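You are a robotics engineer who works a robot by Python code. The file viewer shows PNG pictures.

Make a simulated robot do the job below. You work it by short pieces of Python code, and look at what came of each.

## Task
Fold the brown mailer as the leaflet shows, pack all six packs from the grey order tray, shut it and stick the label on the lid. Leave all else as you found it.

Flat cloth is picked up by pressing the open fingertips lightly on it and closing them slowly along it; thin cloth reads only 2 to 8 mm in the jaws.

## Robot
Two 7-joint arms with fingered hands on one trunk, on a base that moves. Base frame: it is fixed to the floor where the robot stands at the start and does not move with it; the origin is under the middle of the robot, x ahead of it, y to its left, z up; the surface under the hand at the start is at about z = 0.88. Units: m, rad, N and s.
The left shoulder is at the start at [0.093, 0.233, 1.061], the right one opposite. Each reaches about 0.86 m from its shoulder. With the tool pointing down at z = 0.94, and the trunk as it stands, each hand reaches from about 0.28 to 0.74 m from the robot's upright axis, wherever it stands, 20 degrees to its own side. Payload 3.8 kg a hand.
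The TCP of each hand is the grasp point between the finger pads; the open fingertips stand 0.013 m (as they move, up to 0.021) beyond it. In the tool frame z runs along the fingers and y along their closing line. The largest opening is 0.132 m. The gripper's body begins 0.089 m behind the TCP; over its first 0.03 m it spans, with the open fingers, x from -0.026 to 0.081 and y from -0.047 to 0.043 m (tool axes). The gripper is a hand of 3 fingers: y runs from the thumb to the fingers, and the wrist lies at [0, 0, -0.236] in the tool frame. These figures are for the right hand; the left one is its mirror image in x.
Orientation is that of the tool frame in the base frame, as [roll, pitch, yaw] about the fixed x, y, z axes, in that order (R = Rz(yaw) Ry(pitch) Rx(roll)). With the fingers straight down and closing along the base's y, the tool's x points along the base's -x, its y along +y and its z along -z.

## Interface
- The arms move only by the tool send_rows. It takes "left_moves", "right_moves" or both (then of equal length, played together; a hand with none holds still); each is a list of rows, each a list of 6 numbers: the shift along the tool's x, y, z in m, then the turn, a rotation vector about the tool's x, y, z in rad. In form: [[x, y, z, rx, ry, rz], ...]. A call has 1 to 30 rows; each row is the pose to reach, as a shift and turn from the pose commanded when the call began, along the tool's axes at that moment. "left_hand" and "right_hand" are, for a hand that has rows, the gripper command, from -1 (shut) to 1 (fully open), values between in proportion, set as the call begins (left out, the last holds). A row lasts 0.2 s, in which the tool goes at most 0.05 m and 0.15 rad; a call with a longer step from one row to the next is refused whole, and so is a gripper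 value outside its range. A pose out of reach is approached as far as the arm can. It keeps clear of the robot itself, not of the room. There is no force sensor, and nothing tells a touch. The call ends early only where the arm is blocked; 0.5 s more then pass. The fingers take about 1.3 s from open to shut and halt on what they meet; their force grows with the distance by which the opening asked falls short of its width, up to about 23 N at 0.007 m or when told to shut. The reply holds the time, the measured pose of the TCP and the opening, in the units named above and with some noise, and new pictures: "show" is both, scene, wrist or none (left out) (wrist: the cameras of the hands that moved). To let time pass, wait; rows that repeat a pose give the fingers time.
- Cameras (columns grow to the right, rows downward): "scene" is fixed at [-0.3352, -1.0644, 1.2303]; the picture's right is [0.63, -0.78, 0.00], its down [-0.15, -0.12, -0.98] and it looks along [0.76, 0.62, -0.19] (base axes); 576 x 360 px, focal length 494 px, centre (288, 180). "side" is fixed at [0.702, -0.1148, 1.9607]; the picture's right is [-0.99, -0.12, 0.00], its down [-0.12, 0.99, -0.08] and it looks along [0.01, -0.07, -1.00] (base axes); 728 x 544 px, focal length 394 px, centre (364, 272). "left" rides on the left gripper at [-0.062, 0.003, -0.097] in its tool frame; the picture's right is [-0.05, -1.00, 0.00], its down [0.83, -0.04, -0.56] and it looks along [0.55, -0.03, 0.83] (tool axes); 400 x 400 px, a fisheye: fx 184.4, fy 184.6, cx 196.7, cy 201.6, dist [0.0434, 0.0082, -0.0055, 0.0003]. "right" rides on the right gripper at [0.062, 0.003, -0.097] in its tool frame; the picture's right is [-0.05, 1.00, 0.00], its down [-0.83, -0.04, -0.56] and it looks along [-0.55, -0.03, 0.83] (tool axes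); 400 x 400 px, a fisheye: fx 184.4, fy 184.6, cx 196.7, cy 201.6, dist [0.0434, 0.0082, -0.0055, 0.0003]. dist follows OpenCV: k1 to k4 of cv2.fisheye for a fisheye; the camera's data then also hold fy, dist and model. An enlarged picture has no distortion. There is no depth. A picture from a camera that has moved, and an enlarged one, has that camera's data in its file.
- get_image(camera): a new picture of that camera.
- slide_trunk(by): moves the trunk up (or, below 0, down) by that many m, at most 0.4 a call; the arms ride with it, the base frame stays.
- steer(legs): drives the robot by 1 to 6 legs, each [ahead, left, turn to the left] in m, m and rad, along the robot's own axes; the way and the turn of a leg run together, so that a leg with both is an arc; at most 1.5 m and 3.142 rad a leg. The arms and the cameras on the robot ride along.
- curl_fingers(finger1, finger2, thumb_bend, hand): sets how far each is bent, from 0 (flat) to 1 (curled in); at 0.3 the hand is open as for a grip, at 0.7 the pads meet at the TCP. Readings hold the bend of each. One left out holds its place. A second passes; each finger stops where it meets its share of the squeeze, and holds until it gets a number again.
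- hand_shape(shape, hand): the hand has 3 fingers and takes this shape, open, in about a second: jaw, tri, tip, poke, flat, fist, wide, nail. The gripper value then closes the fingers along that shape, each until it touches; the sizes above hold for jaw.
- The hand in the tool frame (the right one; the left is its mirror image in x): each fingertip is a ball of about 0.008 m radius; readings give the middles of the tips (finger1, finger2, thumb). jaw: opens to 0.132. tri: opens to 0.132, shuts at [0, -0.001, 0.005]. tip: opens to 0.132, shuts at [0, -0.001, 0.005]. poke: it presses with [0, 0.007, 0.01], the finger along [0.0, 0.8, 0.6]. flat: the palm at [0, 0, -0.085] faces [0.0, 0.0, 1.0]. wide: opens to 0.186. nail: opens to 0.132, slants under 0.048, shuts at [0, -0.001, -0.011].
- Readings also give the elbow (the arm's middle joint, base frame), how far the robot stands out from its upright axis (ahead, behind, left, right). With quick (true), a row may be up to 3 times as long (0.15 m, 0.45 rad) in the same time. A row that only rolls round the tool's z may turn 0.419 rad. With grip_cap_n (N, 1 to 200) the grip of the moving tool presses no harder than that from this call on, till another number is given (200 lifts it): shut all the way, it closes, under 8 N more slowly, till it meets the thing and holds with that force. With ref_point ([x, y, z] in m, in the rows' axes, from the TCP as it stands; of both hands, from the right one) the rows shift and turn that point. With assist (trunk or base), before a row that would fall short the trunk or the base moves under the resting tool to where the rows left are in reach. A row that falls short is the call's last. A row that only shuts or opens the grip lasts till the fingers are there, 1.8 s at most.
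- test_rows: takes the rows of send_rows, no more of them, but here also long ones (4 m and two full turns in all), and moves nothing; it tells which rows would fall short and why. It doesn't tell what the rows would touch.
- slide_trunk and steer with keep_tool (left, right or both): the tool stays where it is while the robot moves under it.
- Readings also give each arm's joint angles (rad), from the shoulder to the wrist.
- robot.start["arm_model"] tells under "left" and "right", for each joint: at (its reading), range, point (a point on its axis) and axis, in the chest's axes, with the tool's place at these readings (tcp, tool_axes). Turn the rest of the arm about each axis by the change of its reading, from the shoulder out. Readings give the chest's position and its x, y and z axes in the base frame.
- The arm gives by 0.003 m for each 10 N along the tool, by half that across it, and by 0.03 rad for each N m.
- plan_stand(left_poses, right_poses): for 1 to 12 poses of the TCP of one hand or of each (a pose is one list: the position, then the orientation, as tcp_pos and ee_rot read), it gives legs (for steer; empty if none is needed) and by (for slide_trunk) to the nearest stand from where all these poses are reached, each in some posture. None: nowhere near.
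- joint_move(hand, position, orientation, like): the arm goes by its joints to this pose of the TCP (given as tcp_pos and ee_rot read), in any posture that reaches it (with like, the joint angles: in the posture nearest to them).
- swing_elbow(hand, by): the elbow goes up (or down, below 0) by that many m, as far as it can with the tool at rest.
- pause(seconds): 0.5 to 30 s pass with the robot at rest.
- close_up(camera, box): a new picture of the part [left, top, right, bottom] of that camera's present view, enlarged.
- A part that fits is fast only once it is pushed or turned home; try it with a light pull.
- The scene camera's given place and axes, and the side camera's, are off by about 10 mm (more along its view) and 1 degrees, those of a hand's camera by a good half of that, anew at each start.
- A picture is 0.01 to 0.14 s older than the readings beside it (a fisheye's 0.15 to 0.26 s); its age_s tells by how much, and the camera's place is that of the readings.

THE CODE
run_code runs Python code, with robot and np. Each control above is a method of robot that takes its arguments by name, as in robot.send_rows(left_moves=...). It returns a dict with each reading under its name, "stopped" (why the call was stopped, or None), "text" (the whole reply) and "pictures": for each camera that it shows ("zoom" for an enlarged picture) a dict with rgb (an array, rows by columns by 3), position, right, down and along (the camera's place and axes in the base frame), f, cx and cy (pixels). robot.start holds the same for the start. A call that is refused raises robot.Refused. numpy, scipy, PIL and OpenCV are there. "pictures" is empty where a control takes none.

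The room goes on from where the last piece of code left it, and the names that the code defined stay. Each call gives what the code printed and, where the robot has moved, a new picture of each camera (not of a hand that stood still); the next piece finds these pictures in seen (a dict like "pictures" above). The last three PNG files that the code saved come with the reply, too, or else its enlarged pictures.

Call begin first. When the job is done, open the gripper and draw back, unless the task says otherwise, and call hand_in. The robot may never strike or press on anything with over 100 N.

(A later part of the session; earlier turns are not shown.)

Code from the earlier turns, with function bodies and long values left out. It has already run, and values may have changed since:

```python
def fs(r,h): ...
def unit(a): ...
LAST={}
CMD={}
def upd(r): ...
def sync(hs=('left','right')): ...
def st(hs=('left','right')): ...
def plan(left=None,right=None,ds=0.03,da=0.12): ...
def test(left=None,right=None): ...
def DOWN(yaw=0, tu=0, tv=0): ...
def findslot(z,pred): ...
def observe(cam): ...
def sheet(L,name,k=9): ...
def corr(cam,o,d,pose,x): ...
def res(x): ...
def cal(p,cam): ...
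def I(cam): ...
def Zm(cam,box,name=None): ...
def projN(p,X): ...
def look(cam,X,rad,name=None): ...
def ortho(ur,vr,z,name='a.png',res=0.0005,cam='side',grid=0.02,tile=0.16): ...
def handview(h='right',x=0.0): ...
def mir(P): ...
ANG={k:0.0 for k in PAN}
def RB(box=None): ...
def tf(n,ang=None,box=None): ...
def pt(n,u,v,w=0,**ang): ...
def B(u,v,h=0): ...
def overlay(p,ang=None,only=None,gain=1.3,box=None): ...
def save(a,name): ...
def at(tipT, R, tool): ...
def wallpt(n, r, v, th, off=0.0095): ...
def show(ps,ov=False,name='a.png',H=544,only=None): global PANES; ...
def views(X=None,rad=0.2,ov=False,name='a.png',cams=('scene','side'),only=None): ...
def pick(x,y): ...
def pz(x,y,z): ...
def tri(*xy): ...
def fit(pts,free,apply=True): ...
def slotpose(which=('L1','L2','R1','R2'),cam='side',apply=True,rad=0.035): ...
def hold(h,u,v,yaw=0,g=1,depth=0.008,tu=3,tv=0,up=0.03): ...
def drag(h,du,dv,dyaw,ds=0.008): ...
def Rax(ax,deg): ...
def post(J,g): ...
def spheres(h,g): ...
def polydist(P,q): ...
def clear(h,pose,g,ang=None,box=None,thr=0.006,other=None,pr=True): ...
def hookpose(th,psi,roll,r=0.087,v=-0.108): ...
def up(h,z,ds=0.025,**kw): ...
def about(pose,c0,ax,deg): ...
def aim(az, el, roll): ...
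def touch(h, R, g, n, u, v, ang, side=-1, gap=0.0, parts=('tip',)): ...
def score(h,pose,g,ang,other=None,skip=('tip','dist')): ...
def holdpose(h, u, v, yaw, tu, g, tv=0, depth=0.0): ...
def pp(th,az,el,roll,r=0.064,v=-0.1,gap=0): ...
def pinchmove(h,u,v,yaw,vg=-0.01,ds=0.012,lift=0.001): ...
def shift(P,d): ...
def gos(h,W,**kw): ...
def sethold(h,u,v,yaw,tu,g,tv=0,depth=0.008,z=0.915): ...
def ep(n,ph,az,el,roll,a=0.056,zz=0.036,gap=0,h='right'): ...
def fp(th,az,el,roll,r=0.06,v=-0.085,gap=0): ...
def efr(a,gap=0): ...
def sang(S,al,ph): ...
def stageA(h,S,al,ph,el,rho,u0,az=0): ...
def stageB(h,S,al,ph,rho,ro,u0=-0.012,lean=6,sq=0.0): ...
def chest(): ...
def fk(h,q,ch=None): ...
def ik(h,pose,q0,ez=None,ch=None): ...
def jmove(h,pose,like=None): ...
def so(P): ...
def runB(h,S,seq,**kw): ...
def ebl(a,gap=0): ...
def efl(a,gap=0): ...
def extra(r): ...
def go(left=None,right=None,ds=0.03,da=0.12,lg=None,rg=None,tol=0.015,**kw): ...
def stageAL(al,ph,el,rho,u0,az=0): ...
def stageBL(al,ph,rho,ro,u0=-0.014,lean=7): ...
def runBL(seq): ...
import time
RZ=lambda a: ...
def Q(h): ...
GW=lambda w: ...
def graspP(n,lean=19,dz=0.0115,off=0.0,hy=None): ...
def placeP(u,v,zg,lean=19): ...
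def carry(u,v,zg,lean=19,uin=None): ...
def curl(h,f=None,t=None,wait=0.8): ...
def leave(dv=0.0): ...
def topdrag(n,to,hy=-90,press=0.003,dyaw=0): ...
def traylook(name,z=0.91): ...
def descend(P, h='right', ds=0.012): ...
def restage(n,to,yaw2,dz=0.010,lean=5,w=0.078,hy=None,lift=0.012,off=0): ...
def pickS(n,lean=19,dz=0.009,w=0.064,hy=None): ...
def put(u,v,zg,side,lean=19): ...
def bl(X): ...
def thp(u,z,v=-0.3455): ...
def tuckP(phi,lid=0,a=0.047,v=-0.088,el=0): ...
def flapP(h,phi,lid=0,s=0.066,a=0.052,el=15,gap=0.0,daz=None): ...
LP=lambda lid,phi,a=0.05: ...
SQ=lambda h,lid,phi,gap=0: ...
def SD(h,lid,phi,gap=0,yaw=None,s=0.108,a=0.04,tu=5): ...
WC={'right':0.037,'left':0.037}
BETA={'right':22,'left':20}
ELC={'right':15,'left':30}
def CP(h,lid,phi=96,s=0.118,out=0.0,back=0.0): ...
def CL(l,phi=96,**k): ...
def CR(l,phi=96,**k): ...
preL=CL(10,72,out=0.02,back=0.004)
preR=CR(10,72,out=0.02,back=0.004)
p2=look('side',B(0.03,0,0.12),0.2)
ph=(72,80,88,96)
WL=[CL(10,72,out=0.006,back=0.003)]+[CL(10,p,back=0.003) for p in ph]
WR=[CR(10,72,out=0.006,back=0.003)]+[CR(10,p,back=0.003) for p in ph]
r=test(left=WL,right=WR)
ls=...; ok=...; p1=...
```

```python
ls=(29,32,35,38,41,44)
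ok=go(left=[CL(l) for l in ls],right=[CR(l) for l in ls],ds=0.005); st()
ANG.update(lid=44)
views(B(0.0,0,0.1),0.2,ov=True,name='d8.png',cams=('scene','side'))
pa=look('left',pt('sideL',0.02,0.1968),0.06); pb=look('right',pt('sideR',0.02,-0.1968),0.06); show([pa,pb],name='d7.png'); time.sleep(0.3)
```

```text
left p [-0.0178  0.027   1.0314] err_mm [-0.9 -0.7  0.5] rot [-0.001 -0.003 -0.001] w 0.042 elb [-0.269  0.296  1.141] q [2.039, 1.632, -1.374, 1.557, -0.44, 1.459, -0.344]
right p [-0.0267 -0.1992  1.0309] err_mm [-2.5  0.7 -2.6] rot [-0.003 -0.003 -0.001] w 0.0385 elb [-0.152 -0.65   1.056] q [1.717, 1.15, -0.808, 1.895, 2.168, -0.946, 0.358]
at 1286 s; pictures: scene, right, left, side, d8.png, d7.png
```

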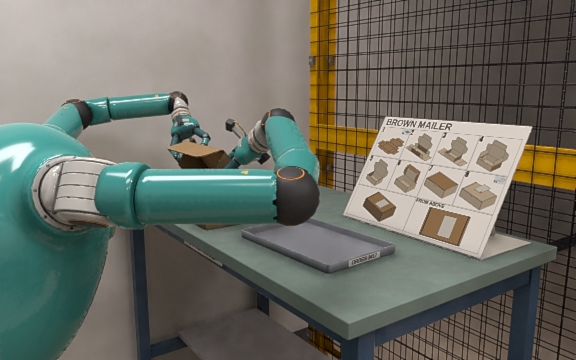

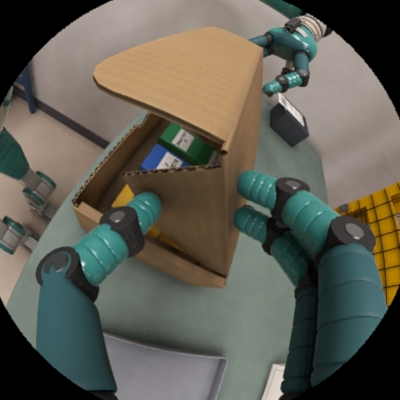

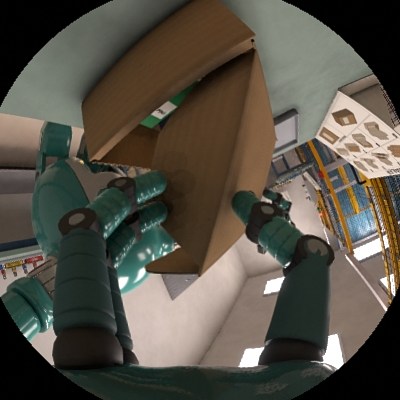

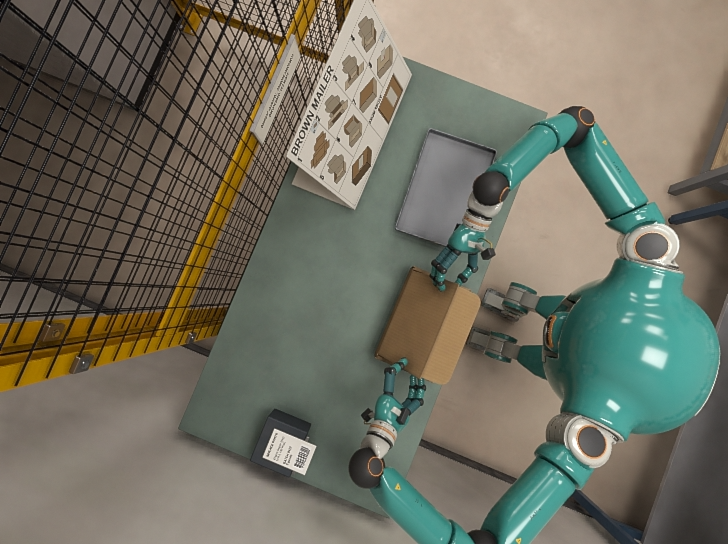

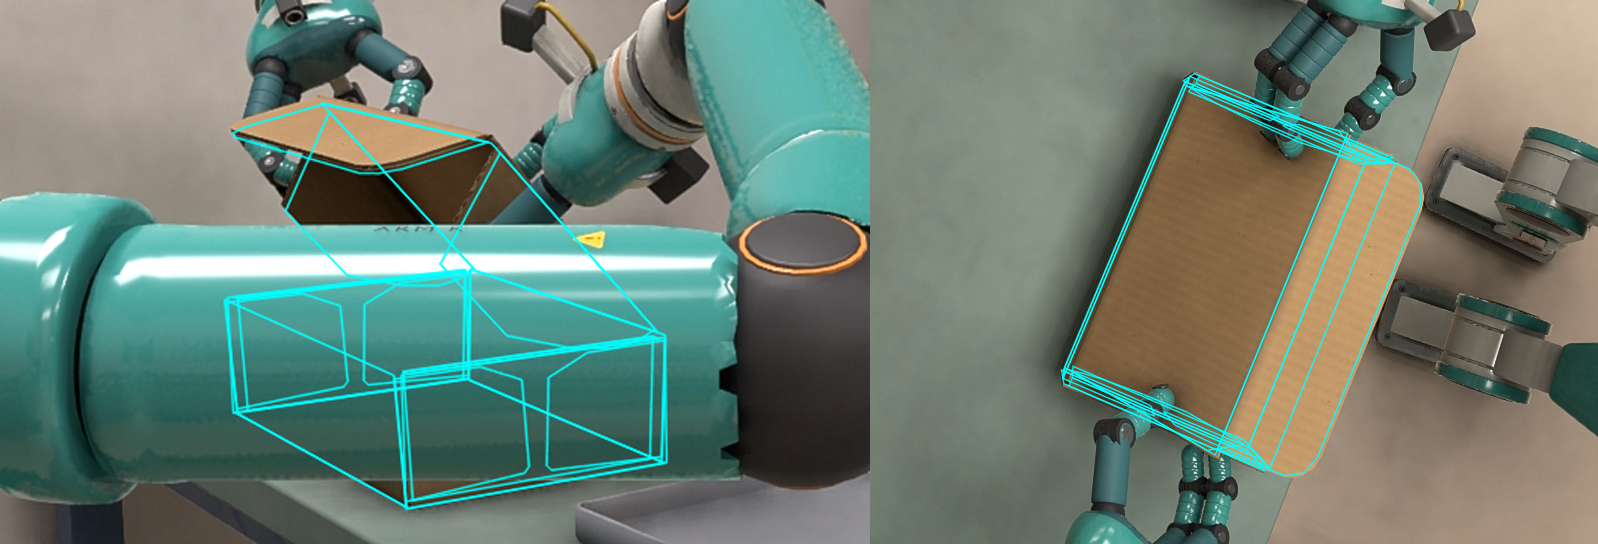

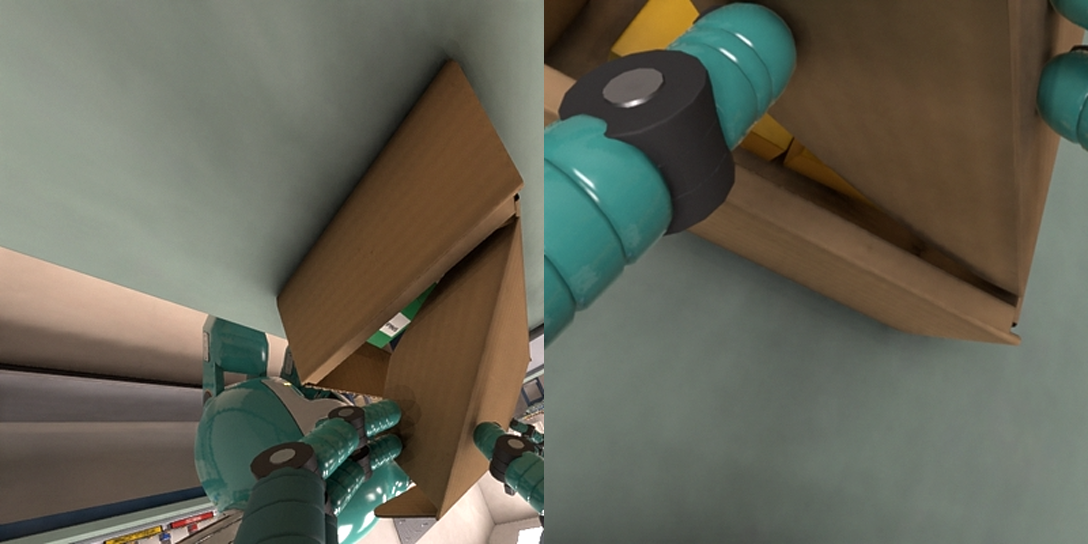

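```python
ls=(47,50,53,56,58)
ok=go(left=[CL(l,95) for l in ls],right=[CR(l,95) for l in ls],ds=0.005); st()
upd(robot.pause(seconds=15))
pa=I('left'); pb=I('right'); show([pa,pb],name='d7.png')
# ease off: outward a little, then up along the lid's normal
ok=ok and go(left=[CL(58,88),CL(52,88),CL(46,88),CL(40,88),CL(34,88)],right=[CR(58,88),CR(52,88),CR(46,88),CR(40,88),CR(34,88)],ds=0.006); st()
ANG.update(lid=45,flapL=88,flapR=88)
views(B(0.0,0,0.1),0.2,ov=True,name='d8.png',cams=('scene','side')); time.sleep(0.3)
```

```text
left p [-0.0317  0.0284  1.0094] err_mm [ 0.4 -0.2  0.4] rot [-0.004 -0.002 -0.005] w 0.0414 elb [-0.316  0.315  1.144] q [1.962, 1.787, -1.351, 1.784, -0.473, 1.227, -0.541]
right p [-0.0422 -0.2013  1.0093] err_mm [-2.2 -0.9 -1.4] rot [-0.003 -0.002  0.002] w 0.0392 elb [-0.174 -0.673  1.049] q [1.655, 1.22, -0.813, 2.087, 1.958, -0.789, 0.332]
left p [-0.0037  0.0329  1.0428] err_mm [-0.8 -0.1 -1.1] rot [-0.004  0.    -0.003] w 0.0416 elb [-0.235  0.278  1.143] q [2.107, 1.515, -1.433, 1.349, -0.384, 1.639, -0.244]
right p [-0.0111 -0.2057  1.0445] err_mm [-1.2  0.1 -2.6] rot [-0.007 -0.     0.004] w 0.0396 elb [-0.144 -0.639  1.053] q [1.758, 1.103, -0.799, 1.744, 2.29, -1.073, 0.391]
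at 1306 s; pictures: scene, right, left, side, d7.png, d8.png
```

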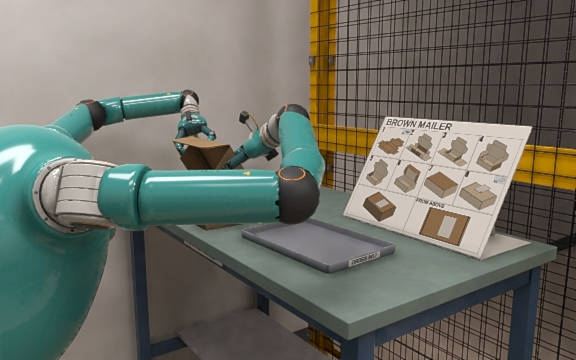

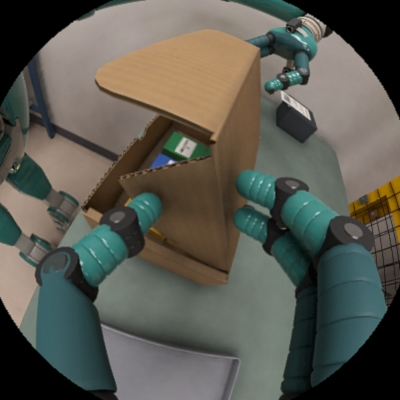

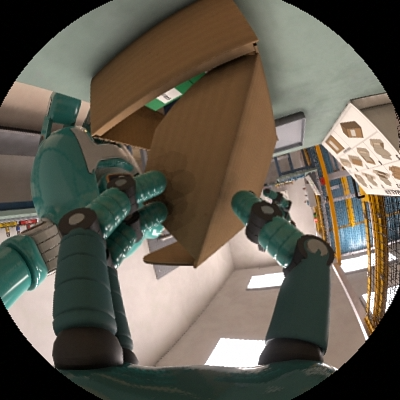

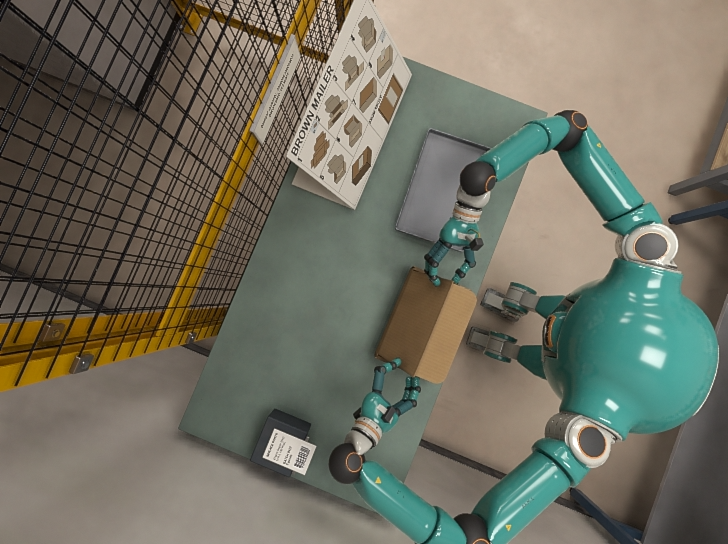

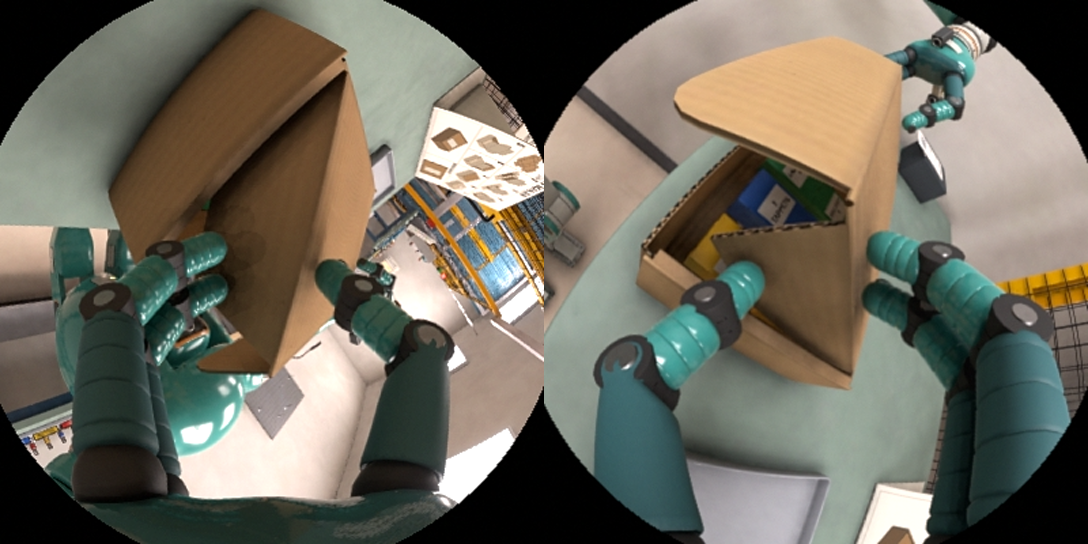

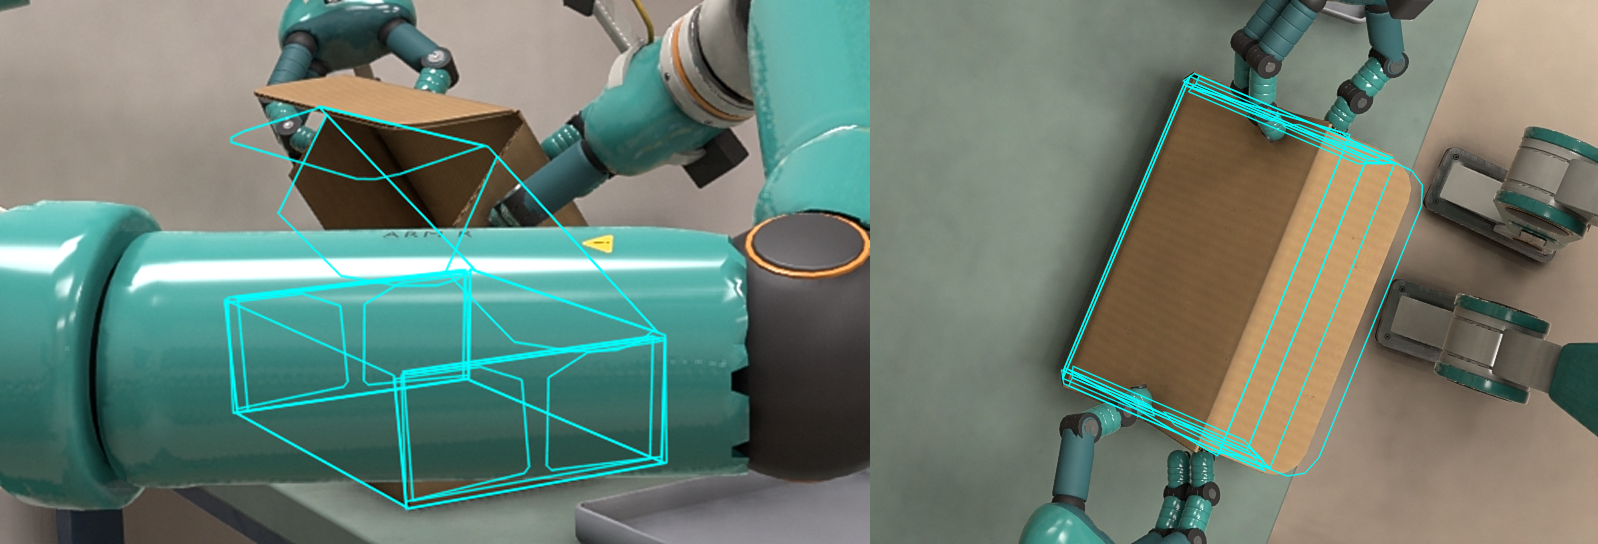

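```python
ls=(34,39,44,48,52)
ok=go(left=[CL(l,95) for l in ls],right=[CR(l,95) for l in ls],ds=0.005); st()
ok=ok and go(right=[CR(52,88,back=0.003),CR(52,88,back=0.008,out=0.05)],ds=0.008)
ANG.update(lid=52,flapL=95,flapR=87)
WT=0.075
def TP(lid,phi,a=0.044,v=-0.0,gap=0.0,back=0.0,w=None):
    w=WT if w is None else w; g=GW(w); S={nm:c for nm,c,r in spheres('right',g) if nm.endswith('tip')}
    f=(S['f1tip']+S['f2tip'])/2; t=S['thtip']; D=np.linalg.norm(f-t)
    Rt,tt=tf('tuck',dict(lid=lid,tuck=phi)); Rl,tl=tf('lid',dict(lid=lid))
    Xt=Rt@np.array([0.3045+a,v,-0.0095-gap])+tt; q=Rl.T@(Xt-tl); dn=q[2]+0.0095+back; su=q[0]-np.sqrt(D*D-dn*dn)
    Xf=Rl@np.array([su,v,-0.0095-back])+tl; d=unit(Xf-Xt); x=Rl[:,1]
    dt=unit(f-t); Mt=np.column_stack([[1,0,0],dt,np.cross([1,0,0],dt)]); Mw=np.column_stack([x,d,np.cross(x,d)]); R=Mw@Mt.T
    TP.s=su-0.1515; return (Xt-R@t,R)
q=Q('right')
for l,p in ((52,58),(52,70),(55,80),(58,90),(60,102),(66,102),(72,102)):
    P=TP(l,p); q,d,e=ik('right',P,q,ez=1.15); print(l,p,round(TP.s,3),np.round(P[0],3),np.round(P[1][:,2],2),np.round(q,2),np.round(d,3),e,end=''); clear('right',P,GW(WT),ang=dict(lid=l,tuck=p),other=('left',CMD['left'],GW(0.042)),thr=0.008)
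views(B(0.0,0,0.1),0.2,ov=True,name='d8.png',cams=('right','side')); time.sleep(0.3)
```

```text
left p [-0.0265  0.0281  1.0185] err_mm [-0.2 -0.4 -0.3] rot [-0.    -0.003 -0.003] w 0.0412 elb [-0.294  0.308  1.14 ] q [2.033, 1.728, -1.382, 1.691, -0.461, 1.333, -0.443]
right p [-0.0351 -0.1998  1.02  ] err_mm [-1.2  0.6 -0.9] rot [-0.005  0.001 -0.004] w 0.04 elb [-0.165 -0.665  1.049] q [1.688, 1.192, -0.794, 2.009, 2.051, -0.869, 0.354]
52 58 0.103 [-0.052 -0.087  1.048] [-0.22  0.   -0.98] [ 2.41  0.27 -1.06  0.89  1.9  -2.    1.33] [0.    0.001] [-0.1233 -0.3379  1.1697]    thtip/tuck:0 f1tip/lid:0 f2tip/lid:0 thdist/tuck:4 f1dist/lid:5 f2dist/lid:5
52 70 0.099 [-0.05  -0.087  1.042] [-0.15  0.   -0.99] [ 2.38  0.28 -0.99  0.99  1.8  -2.    1.38] [0. 0.] [-0.1179 -0.3434  1.1599]    f1tip/lid:-0 f2tip/lid:-0 thtip/tuck:0 thdist/tuck:4 f2dist/lid:5 f1dist/lid:5
55 80 0.095 [-0.051 -0.087  1.031] [-0.05  0.   -1.  ] [ 2.34  0.3  -0.97  1.13  1.7  -1.97  1.45] [0. 0.] [-0.1119 -0.3525  1.15  ]    thtip/tuck:-0 f1tip/lid:0 f2tip/lid:0 thdist/tuck:3 f1dist/lid:5 f2dist/lid:5
58 90 0.089 [-0.05  -0.087  1.02 ] [ 0.03 -0.   -1.  ] [ 2.33  0.33 -1.01  1.24  1.67 -1.92  1.5 ] [0. 0.] [-0.1091 -0.3615  1.15  ]    thtip/tuck:0 f1tip/lid:0 f2tip/lid:0 thdist/tuck:3 f2dist/lid:5 f1dist/lid:5
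60 102 0.08 [-0.045 -0.087  1.011] [ 0.08 -0.   -1.  ] [ 2.33  0.34 -1.05  1.29  1.65 -1.88  1.51] [0. 0.] [-0.1077 -0.3663  1.15  ]    f1tip/lid:0 f2tip/lid:0 thtip/tuck:0 thdist/tuck:2 f1dist/lid:5 f2dist/lid:5
66 102 0.08 [-0.05  -0.087  1.   ] [ 0.19 -0.   -0.98] [ 2.33  0.37 -1.09  1.42  1.59 -1.84  1.6 ] [0. 0.] [-0.1059 -0.3735  1.15  ]    f1tip/lid:0 f2tip/lid:0 thtip/tuck:0 thdist/tuck:2 f1dist/lid:5 f2dist/lid:5
72 102 0.08 [-0.054 -0.087  0.988] [ 0.29 -0.01 -0.96] [ 2.33  0.38 -1.13  1.54  1.52 -1.8   1.68] [0. 0.] [-0.1049 -0.3773  1.15  ]    thtip/tuck:0 f1tip/lid:0 f2tip/lid:0 thdist/tuck:2 thtip/front:5 f1dist/lid:5 f2dist/lid:5
at 1310 s; pictures: scene, right, left, side, d8.png
```

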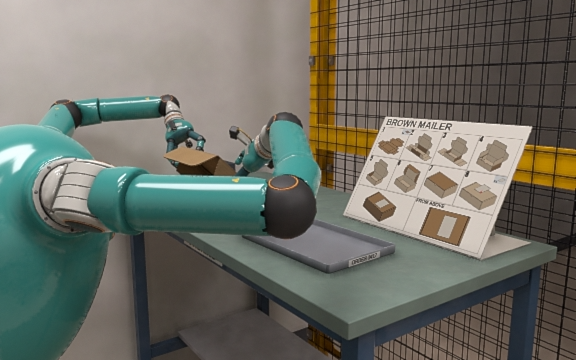

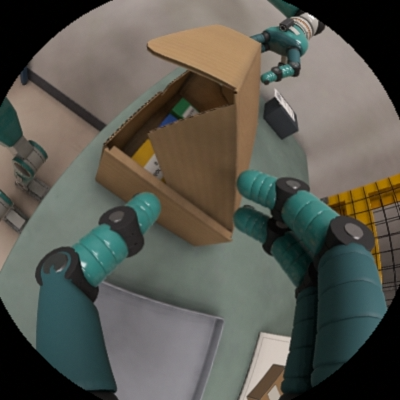

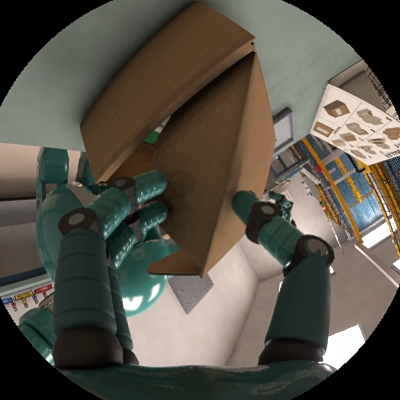

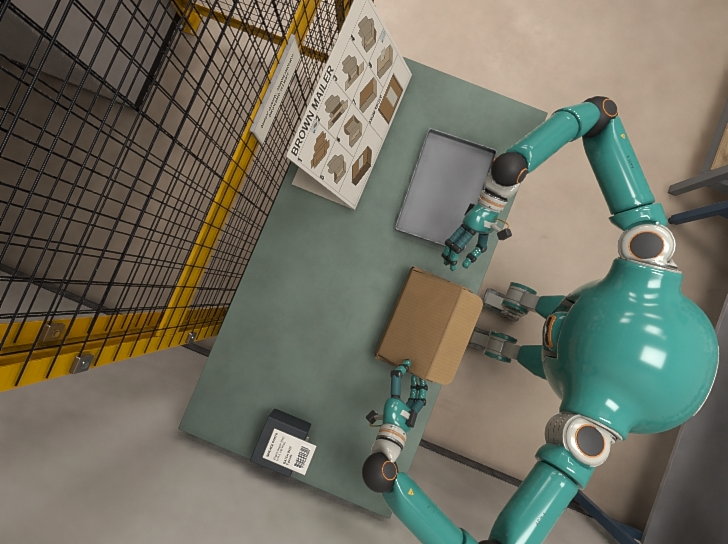

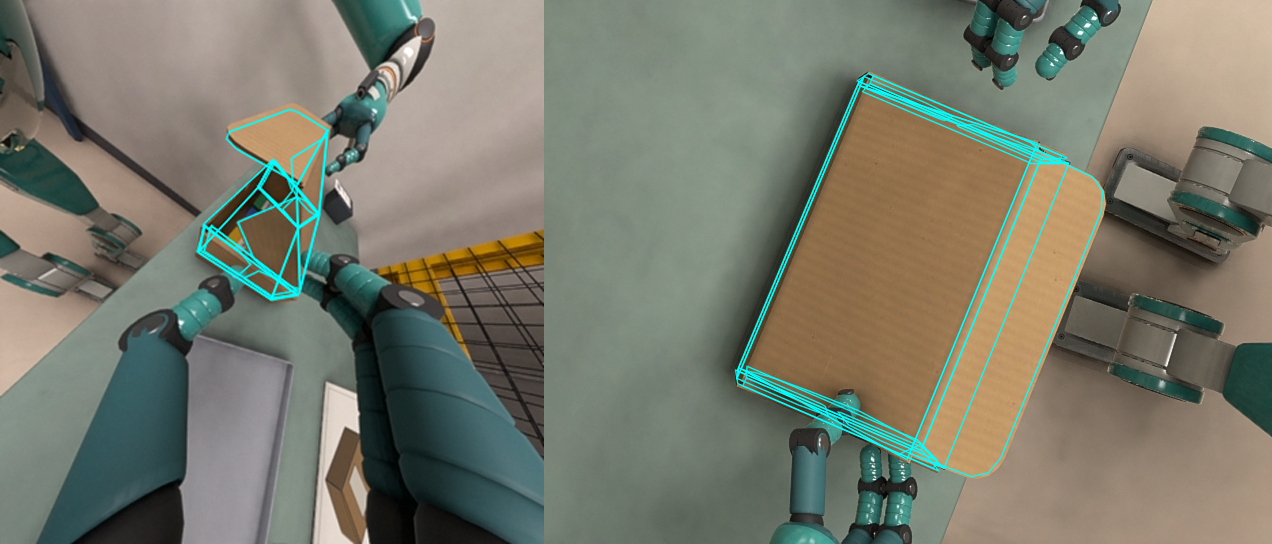

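```python
def TP(lid,phi,a=0.044,v=0.0,gap=0.0,back=0.0,w=None,lean=20):
    w=WT if w is None else w; g=GW(w); S={nm:c for nm,c,r in spheres('right',g) if nm.endswith('tip')}
    Ql=Rax([0,1,0],lean); f=Ql@S['f2tip']; t=Ql@S['thtip']; f2=np.r_[0,f[1:]]; t2=np.r_[0,t[1:]]; D=np.linalg.norm(f2-t2)
    Rt,tt=tf('tuck',dict(lid=lid,tuck=phi)); Rl,tl=tf('lid',dict(lid=lid))
    Xt=Rt@np.array([0.3045+a,v,-0.0095-gap])+tt; q=Rl.T@(Xt-tl); dn=q[2]+0.0095+back; su=q[0]-np.sqrt(D*D-dn*dn)
    Xf=Rl@np.array([su,v,-0.0095-back])+tl; d=unit(Xf-Xt); x=Rl[:,1]
    dt=unit(f2-t2); Mt=np.column_stack([[1,0,0],dt,np.cross([1,0,0],dt)]); Mw=np.column_stack([x,d,np.cross(x,d)]); R=Mw@Mt.T@Ql
    TP.s=su-0.1515; return (Xt-R@S['thtip'],R)
q=Q('right')
for l,p in ((52,58),(55,80),(60,102),(72,102)):
    P=TP(l,p); q,d,e=ik('right',P,q,ez=1.17); print(l,p,round(TP.s,3),np.round(P[0],3),np.round(P[1][:,2],2),np.round(q,2),np.round(d,3),e,end=''); clear('right',P,GW(WT),ang=dict(lid=l,tuck=p),other=('left',CMD['left'],GW(0.042)),thr=0.008)
for az,el,roll in ((-100,55,-90),(-110,50,-90),(-110,60,-90),(-100,45,-110),(-100,45,-70)):
    R=aim(az,el,roll); P=touch('left',R,-1,'back',0.0785+0.05,0.005,{},gap=0.001); q,d,e=ik('left',P,Q('left'),ez=1.15)
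    print(az,el,roll,np.round(P[0],3),np.round(q,2),np.round(d,3),e,end=''); clear('left',P,-1,other=('right',TP(52,58),GW(WT)),thr=0.015)
```

```text
52 58 0.103 [-0.052 -0.088  1.05 ] [-0.16  0.34 -0.92] [ 2.34  0.58 -1.12  1.33  2.05 -1.57  1.44] [0. 0.] [-0.1029 -0.438   1.17  ]    thtip/tuck:0 f2tip/lid:0 thdist/tuck:4 f2dist/lid:5 f1tip/lid:7
55 80 0.094 [-0.051 -0.088  1.033] [ 0.    0.34 -0.94] [ 2.33  0.62 -1.13  1.51  1.9  -1.48  1.51] [0. 0.] [-0.1027 -0.4513  1.17  ]    thtip/tuck:-0 f2tip/lid:0 thdist/tuck:3 f2dist/lid:5 f1tip/lid:7
60 102 0.08 [-0.045 -0.089  1.013] [ 0.12  0.34 -0.93] [ 2.33  0.65 -1.18  1.64  1.77 -1.4   1.56] [0. 0.] [-0.1029 -0.4598  1.17  ]    thtip/tuck:0 f2tip/lid:0 thdist/tuck:2 f2dist/lid:5 f1tip/lid:6
72 102 0.08 [-0.054 -0.088  0.989] [ 0.32  0.34 -0.89] [ 2.33  0.66 -1.24  1.86  1.53 -1.35  1.74] [0. 0.] [-0.1031 -0.4644  1.17  ]    thtip/tuck:0 f2tip/lid:0 thdist/tuck:2 thtip/front:5 f2dist/lid:5 f1tip/lid:6
-100 55 -90 [ 0.084 -0.086  0.94 ] [ 2.23  1.15 -1.67  1.31 -0.66  1.27 -1.29] [0. 0.] [-0.1527  0.1893  1.1499]    f2tip/back:1 f2dist/back:1 f2mid/back:4 f2prox/lid:7 f2prox/back:7 f2mid/lid:9 thdist/back:11 thdist/lid:11 thtip/back:12
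-110 50 -90 [ 0.084 -0.088  0.94 ] [ 2.25  1.06 -1.79  1.13 -0.46  1.4  -1.58] [0. 0.] [-0.1382  0.1651  1.1499]    f2tip/back:1 f2dist/back:2 f2mid/back:9 thdist/back:10 thdist/lid:10 thtip/back:11 thmid/lid:13 thmid/back:13
-110 60 -90 [ 0.083 -0.089  0.94 ] [ 2.24  1.06 -1.64  1.21 -0.73  1.42 -1.4 ] [0. 0.] [-0.1375  0.1638  1.15  ]    f2tip/back:1 f2dist/back:2 f2mid/back:9 thdist/back:9 thdist/lid:9 thmid/lid:10 thmid/back:10 thtip/back:11 f2mid/lid:14
-100 45 -110 [ 0.085 -0.082  0.937] [ 2.25  1.16 -1.82  1.27 -0.38  1.23 -1.15] [0. 0.] [-0.1563  0.1945  1.1499]    f2prox/back:-3 f2mid/back:-3 f2dist/back:-2 f2prox/lid:-2 f2tip/back:1 f2mid/lid:6 thtip/back:14 thdist/back:14
-100 45 -70 [ 0.082 -0.088  0.943] [ 2.24  1.17 -1.79  1.29 -0.41  1.23 -1.82] [0. 0.] [-0.1574  0.1961  1.1499]    f2tip/back:1 f2dist/back:3 thdist/lid:5 thdist/back:5 thmid/lid:8 thmid/back:8 thtip/back:9 f2mid/back:12 blk/lid:13
at 1310 s; pictures: none, as the robot has not moved
```

```python
P0=TP(52,58,gap=0.012,back=0.012); P=CMD['right']
W=[(P[0]+[0,0,0.06],P[1]),(P0[0]+[0,-0.05,0.04],P0[1]),P0]
for w in plan(right=W)['right']:
    c=clear('right',w,GW(WT),other=('left',CMD['left'],GW(0.042)),thr=0.006,pr=False)
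    if c: print(np.round(w[0],3),c)
ok=go(right=W,rg=GW(WT)) and go(right=TP(52.5,60),ds=0.005); st(); fs(LAST,'right')
BS=touch('left',aim(-110,50,-90),-1,'back',0.0785+0.05,0.005,{},gap=0.001)
if ok:
    ok=go(left=[CL(52,88,back=0.004),CL(52,88,back=0.01,out=0.04)],ds=0.008)
    P=CMD['left']; W=[(np.array([0.06,0.07,1.04]),aim(-105,45,-130)),(np.array([0.105,0.0,1.0]),BS[1]),(BS[0]+[0.015,0,0],BS[1])]
    for w in plan(left=W)['left']:
        c=clear('left',w,-0.7,other=('right',CMD['right'],GW(WT)),thr=0.006,pr=False)
        if c: print(np.round(w[0],3),c)
    r=test(left=W)
    if ok and r['text'].startswith('every'): ok=go(left=W,lg=-1) and go(left=BS,ds=0.005)
st(); ANG.update(flapL=87)
views(B(0.0,0,0.1),0.2,ov=True,name='d8.png',cams=('scene','side')); time.sleep(0.3)
```

```text
left p [-0.0266  0.0282  1.0182] err_mm [-0.3 -0.4 -0.6] rot [ 0.    -0.001 -0.002] w 0.0414 elb [-0.296  0.31   1.143] q [2.035, 1.728, -1.381, 1.689, -0.461, 1.335, -0.443]
right p [-0.0543 -0.0882  1.0466] err_mm [-1.8  0.2 -1.2] rot [-0.007 -0.003 -0.003] w 0.0756 elb [-0.111 -0.443  1.187] q [2.405, 0.611, -1.225, 1.37, 2.114, -1.492, 1.424]
right [0.47, 0.47, 0.48] [[0.0121, 0.0457, 0.0042], [-0.012, 0.046, 0.0055], [0.0002, -0.0481, 0.0042]] 0.0756 None
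every row is in reach
left fingertips at the last pose, as now bent (base frame): [[0.684, -0.088, 0.917], [0.665, -0.074, 0.917], [0.648, -0.116, 0.956]]
left p [ 0.0837 -0.0895  0.9402] err_mm [ 0.1 -1.7  0.3] rot [-0.002  0.001 -0.001] w 0.0 elb [-0.132  0.176  1.097] q [1.981, 1.044, -1.274, 1.129, -0.801, 1.525, -1.403]
right p [-0.0548 -0.0901  1.0445] err_mm [-2.3 -1.7 -3.3] rot [-0.007 -0.001 -0.002] w 0.0761 elb [-0.11  -0.444  1.188] q [2.391, 0.611, -1.23, 1.375, 2.11, -1.484, 1.422]
at 1321 s; pictures: scene, right, left, side, d8.png
```

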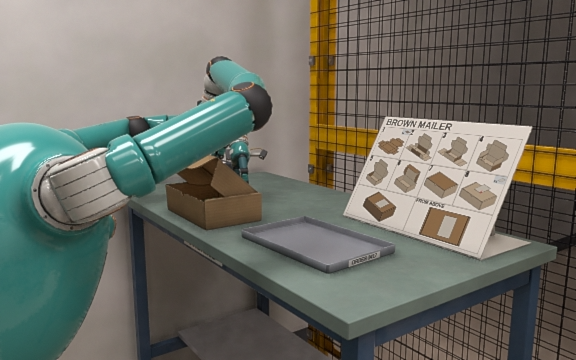

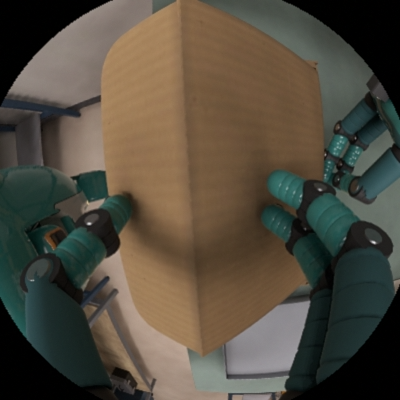

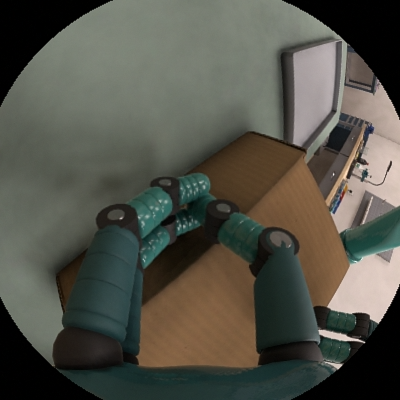

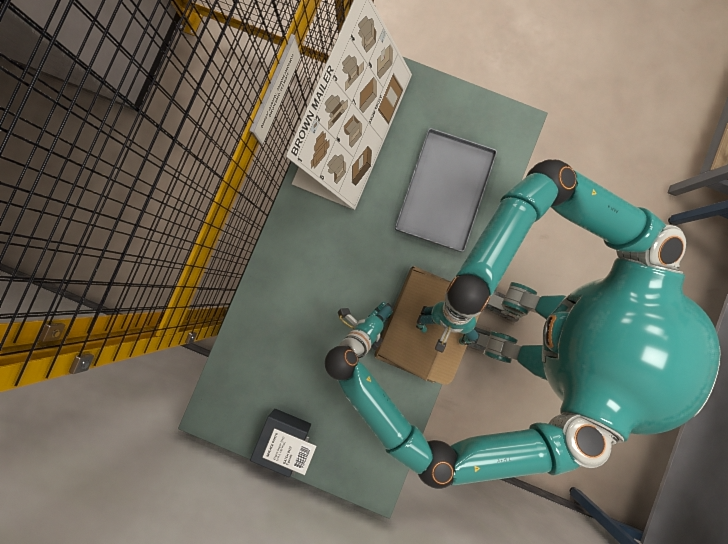

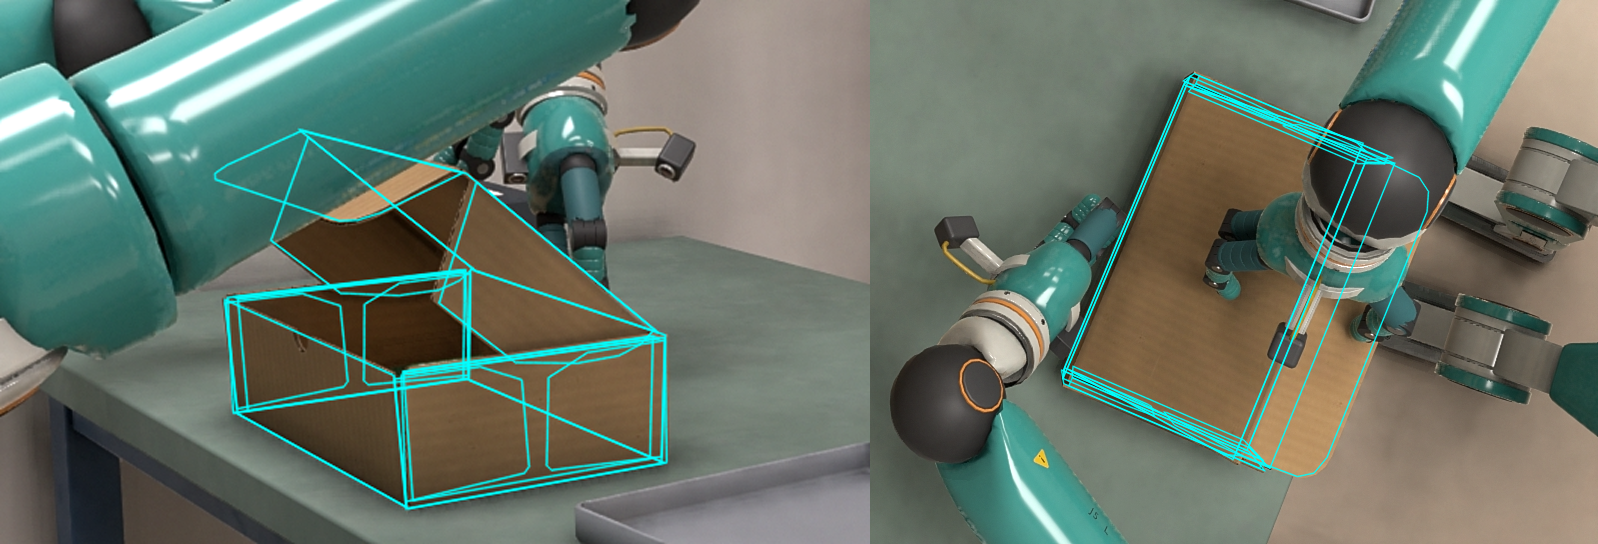

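```python
path=((53,66),(54,73),(55,80),(57,87),(58,94),(59,100),(60,104))
ok=go(right=[TP(l,p) for l,p in path],ds=0.004); st(); fs(LAST,'right')
ANG.update(lid=60,tuck=104)
p=look('scene',B(-0.05,-0.03,0.08),0.11); show([p,p],name='d7.png')
o=overlay(p); save(np.hstack([np.clip(p['rgb']*1.5,0,255).astype(np.uint8),o]),'d7.png'); time.sleep(0.3)
```

```text
left p [ 0.0825 -0.0898  0.9396] err_mm [-1.  -2.1 -0.3] rot [-0.002  0.001 -0.001] w 0.0 elb [-0.132  0.176  1.097] q [1.981, 1.044, -1.274, 1.129, -0.801, 1.525, -1.403]
right p [-0.0482 -0.0883  1.0126] err_mm [-4.4  0.3  0.5] rot [-0.006  0.008  0.001] w 0.0755 elb [-0.113 -0.461  1.193] q [2.402, 0.668, -1.297, 1.644, 1.85, -1.318, 1.548]
right [0.47, 0.47, 0.47] [[0.0121, 0.0457, 0.0042], [-0.0118, 0.0448, 0.0062], [-0.0001, -0.0477, 0.0052]] 0.0755 None
at 1324 s; pictures: scene, right, side, d7.png
```

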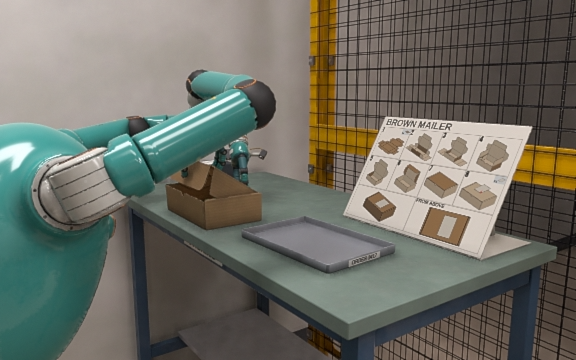

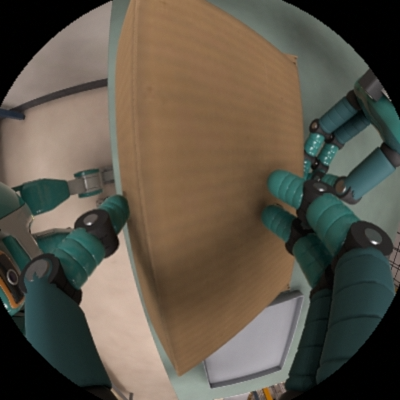

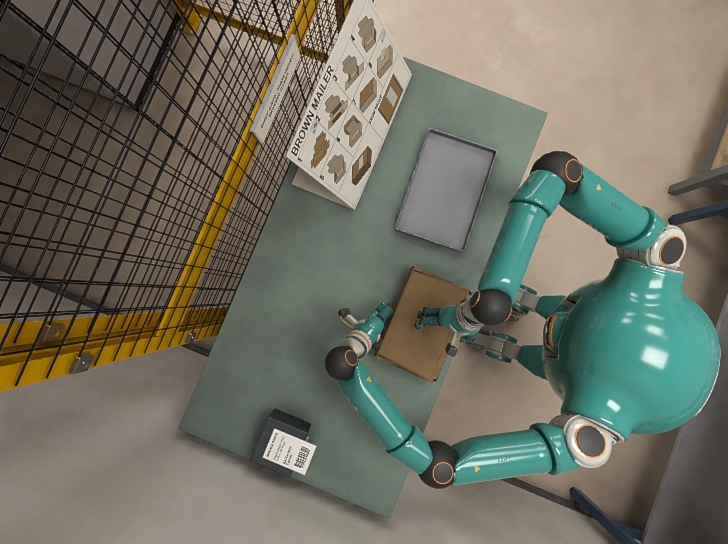

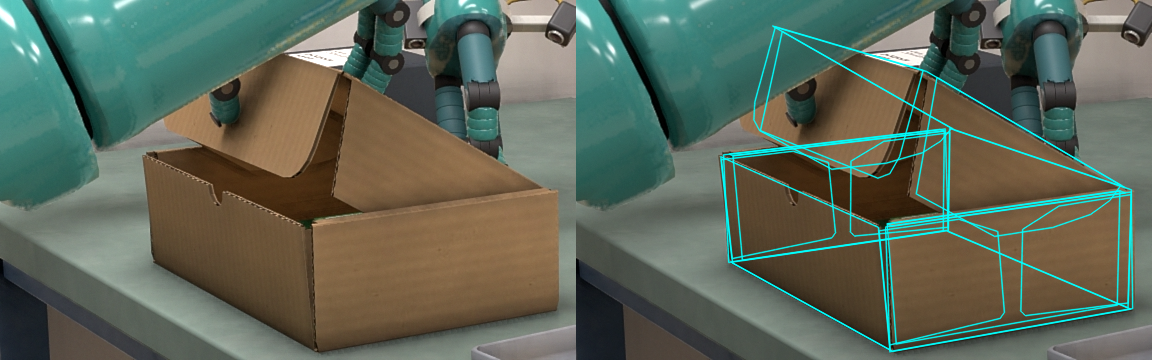

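```python
ok=go(right=[TP(60,108),TP(61,113)],ds=0.003); st(['right']); fs(LAST,'right')
p=look('scene',B(-0.06,-0.05,0.09),0.07); show([p],name='d7.png',H=720); time.sleep(0.3)
```

```text
right p [-0.0438 -0.0898  1.0049] err_mm [-5.5 -1.2 -1.8] rot [-0.004  0.005  0.002] w 0.0758 elb [-0.111 -0.463  1.192] q [2.389, 0.668, -1.304, 1.644, 1.833, -1.306, 1.539]
right [0.47, 0.47, 0.48] [[0.0121, 0.0457, 0.0042], [-0.0118, 0.0448, 0.0062], [-0.0001, -0.0477, 0.0052]] 0.0758 None
at 1325 s; pictures: scene, right, side, d7.png
```

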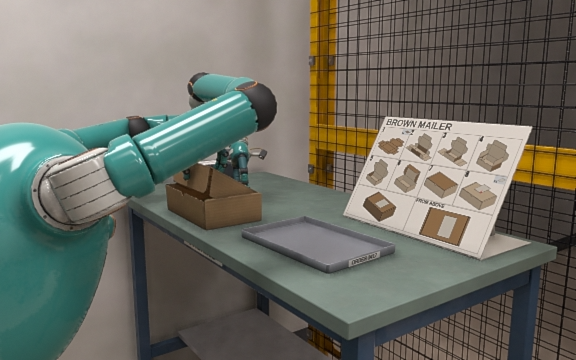

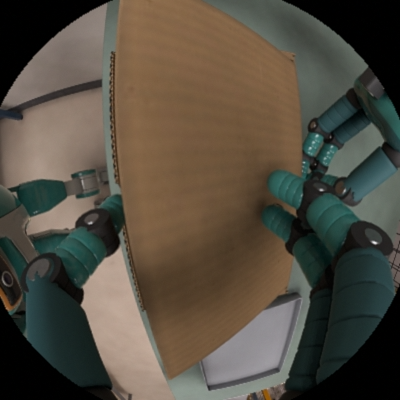

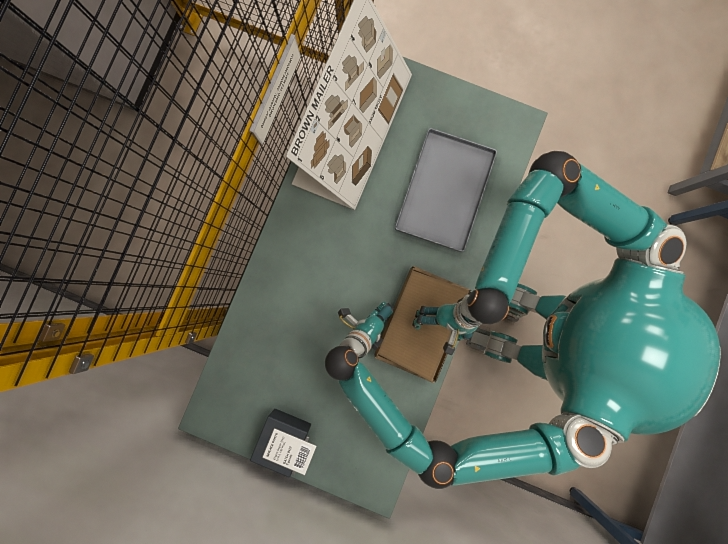

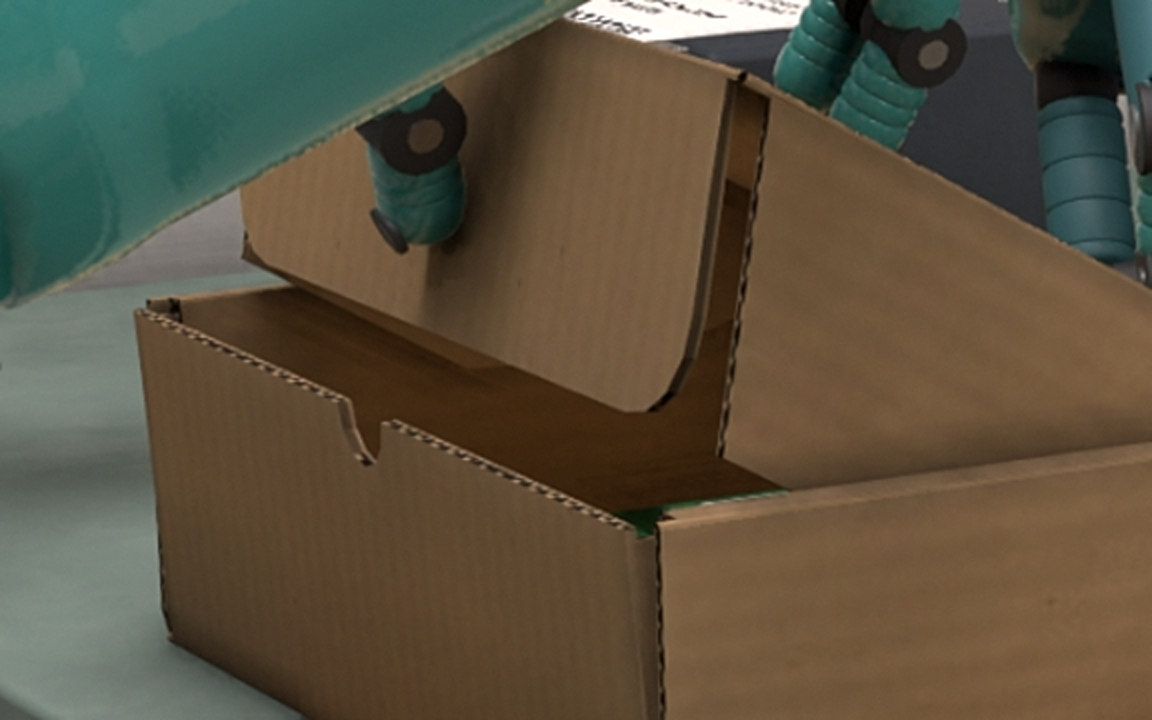

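```python
def onv(x,y,v):
    o,d=pick(x,y); n=RB()[:,1]; X=o+d*((B(0,v)-o)@n)/(d@n); return bl(X)
tip=onv(642,411,-0.09); wall=onv(637,531,-0.1215); cr=onv(738,76,-0.109); print('tip',tip,'wall',wall,'crease',cr)
Hh=np.array([0.082,0.0745]); print('r tip',np.linalg.norm(tip[[0,2]]-Hh),'r wall',np.linalg.norm(wall[[0,2]]-Hh),'r crease',np.linalg.norm(cr[[0,2]]-Hh))
if np.linalg.norm(tip[[0,2]]-Hh)<np.linalg.norm(wall[[0,2]]-Hh)-0.005:
    ok=go(right=[TP(l,113) for l in (63,65,67,69,71,73)],ds=0.003); st(['right']); fs(LAST,'right')
p=look('scene',B(-0.06,-0.05,0.08),0.07); show([p],name='d7.png',H=720); time.sleep(0.3)
```

```text
tip [-0.065  -0.09    0.0877] wall [-0.081  -0.1215  0.0731] crease [-0.0523 -0.109   0.1522]
r tip 0.14759146316775915 r wall 0.1630060121590612 r crease 0.15515727504696647
right p [-0.05   -0.0897  0.9827] err_mm [-3.8 -1.2 -1.9] rot [-0.006  0.003  0.003] w 0.075 elb [-0.115 -0.468  1.2  ] q [2.421, 0.686, -1.388, 1.857, 1.585, -1.215, 1.731]
right [0.47, 0.47, 0.47] [[0.0121, 0.0457, 0.0042], [-0.0118, 0.0448, 0.0062], [-0.0001, -0.0477, 0.0052]] 0.075 None
at 1328 s; pictures: scene, right, side, d7.png
```

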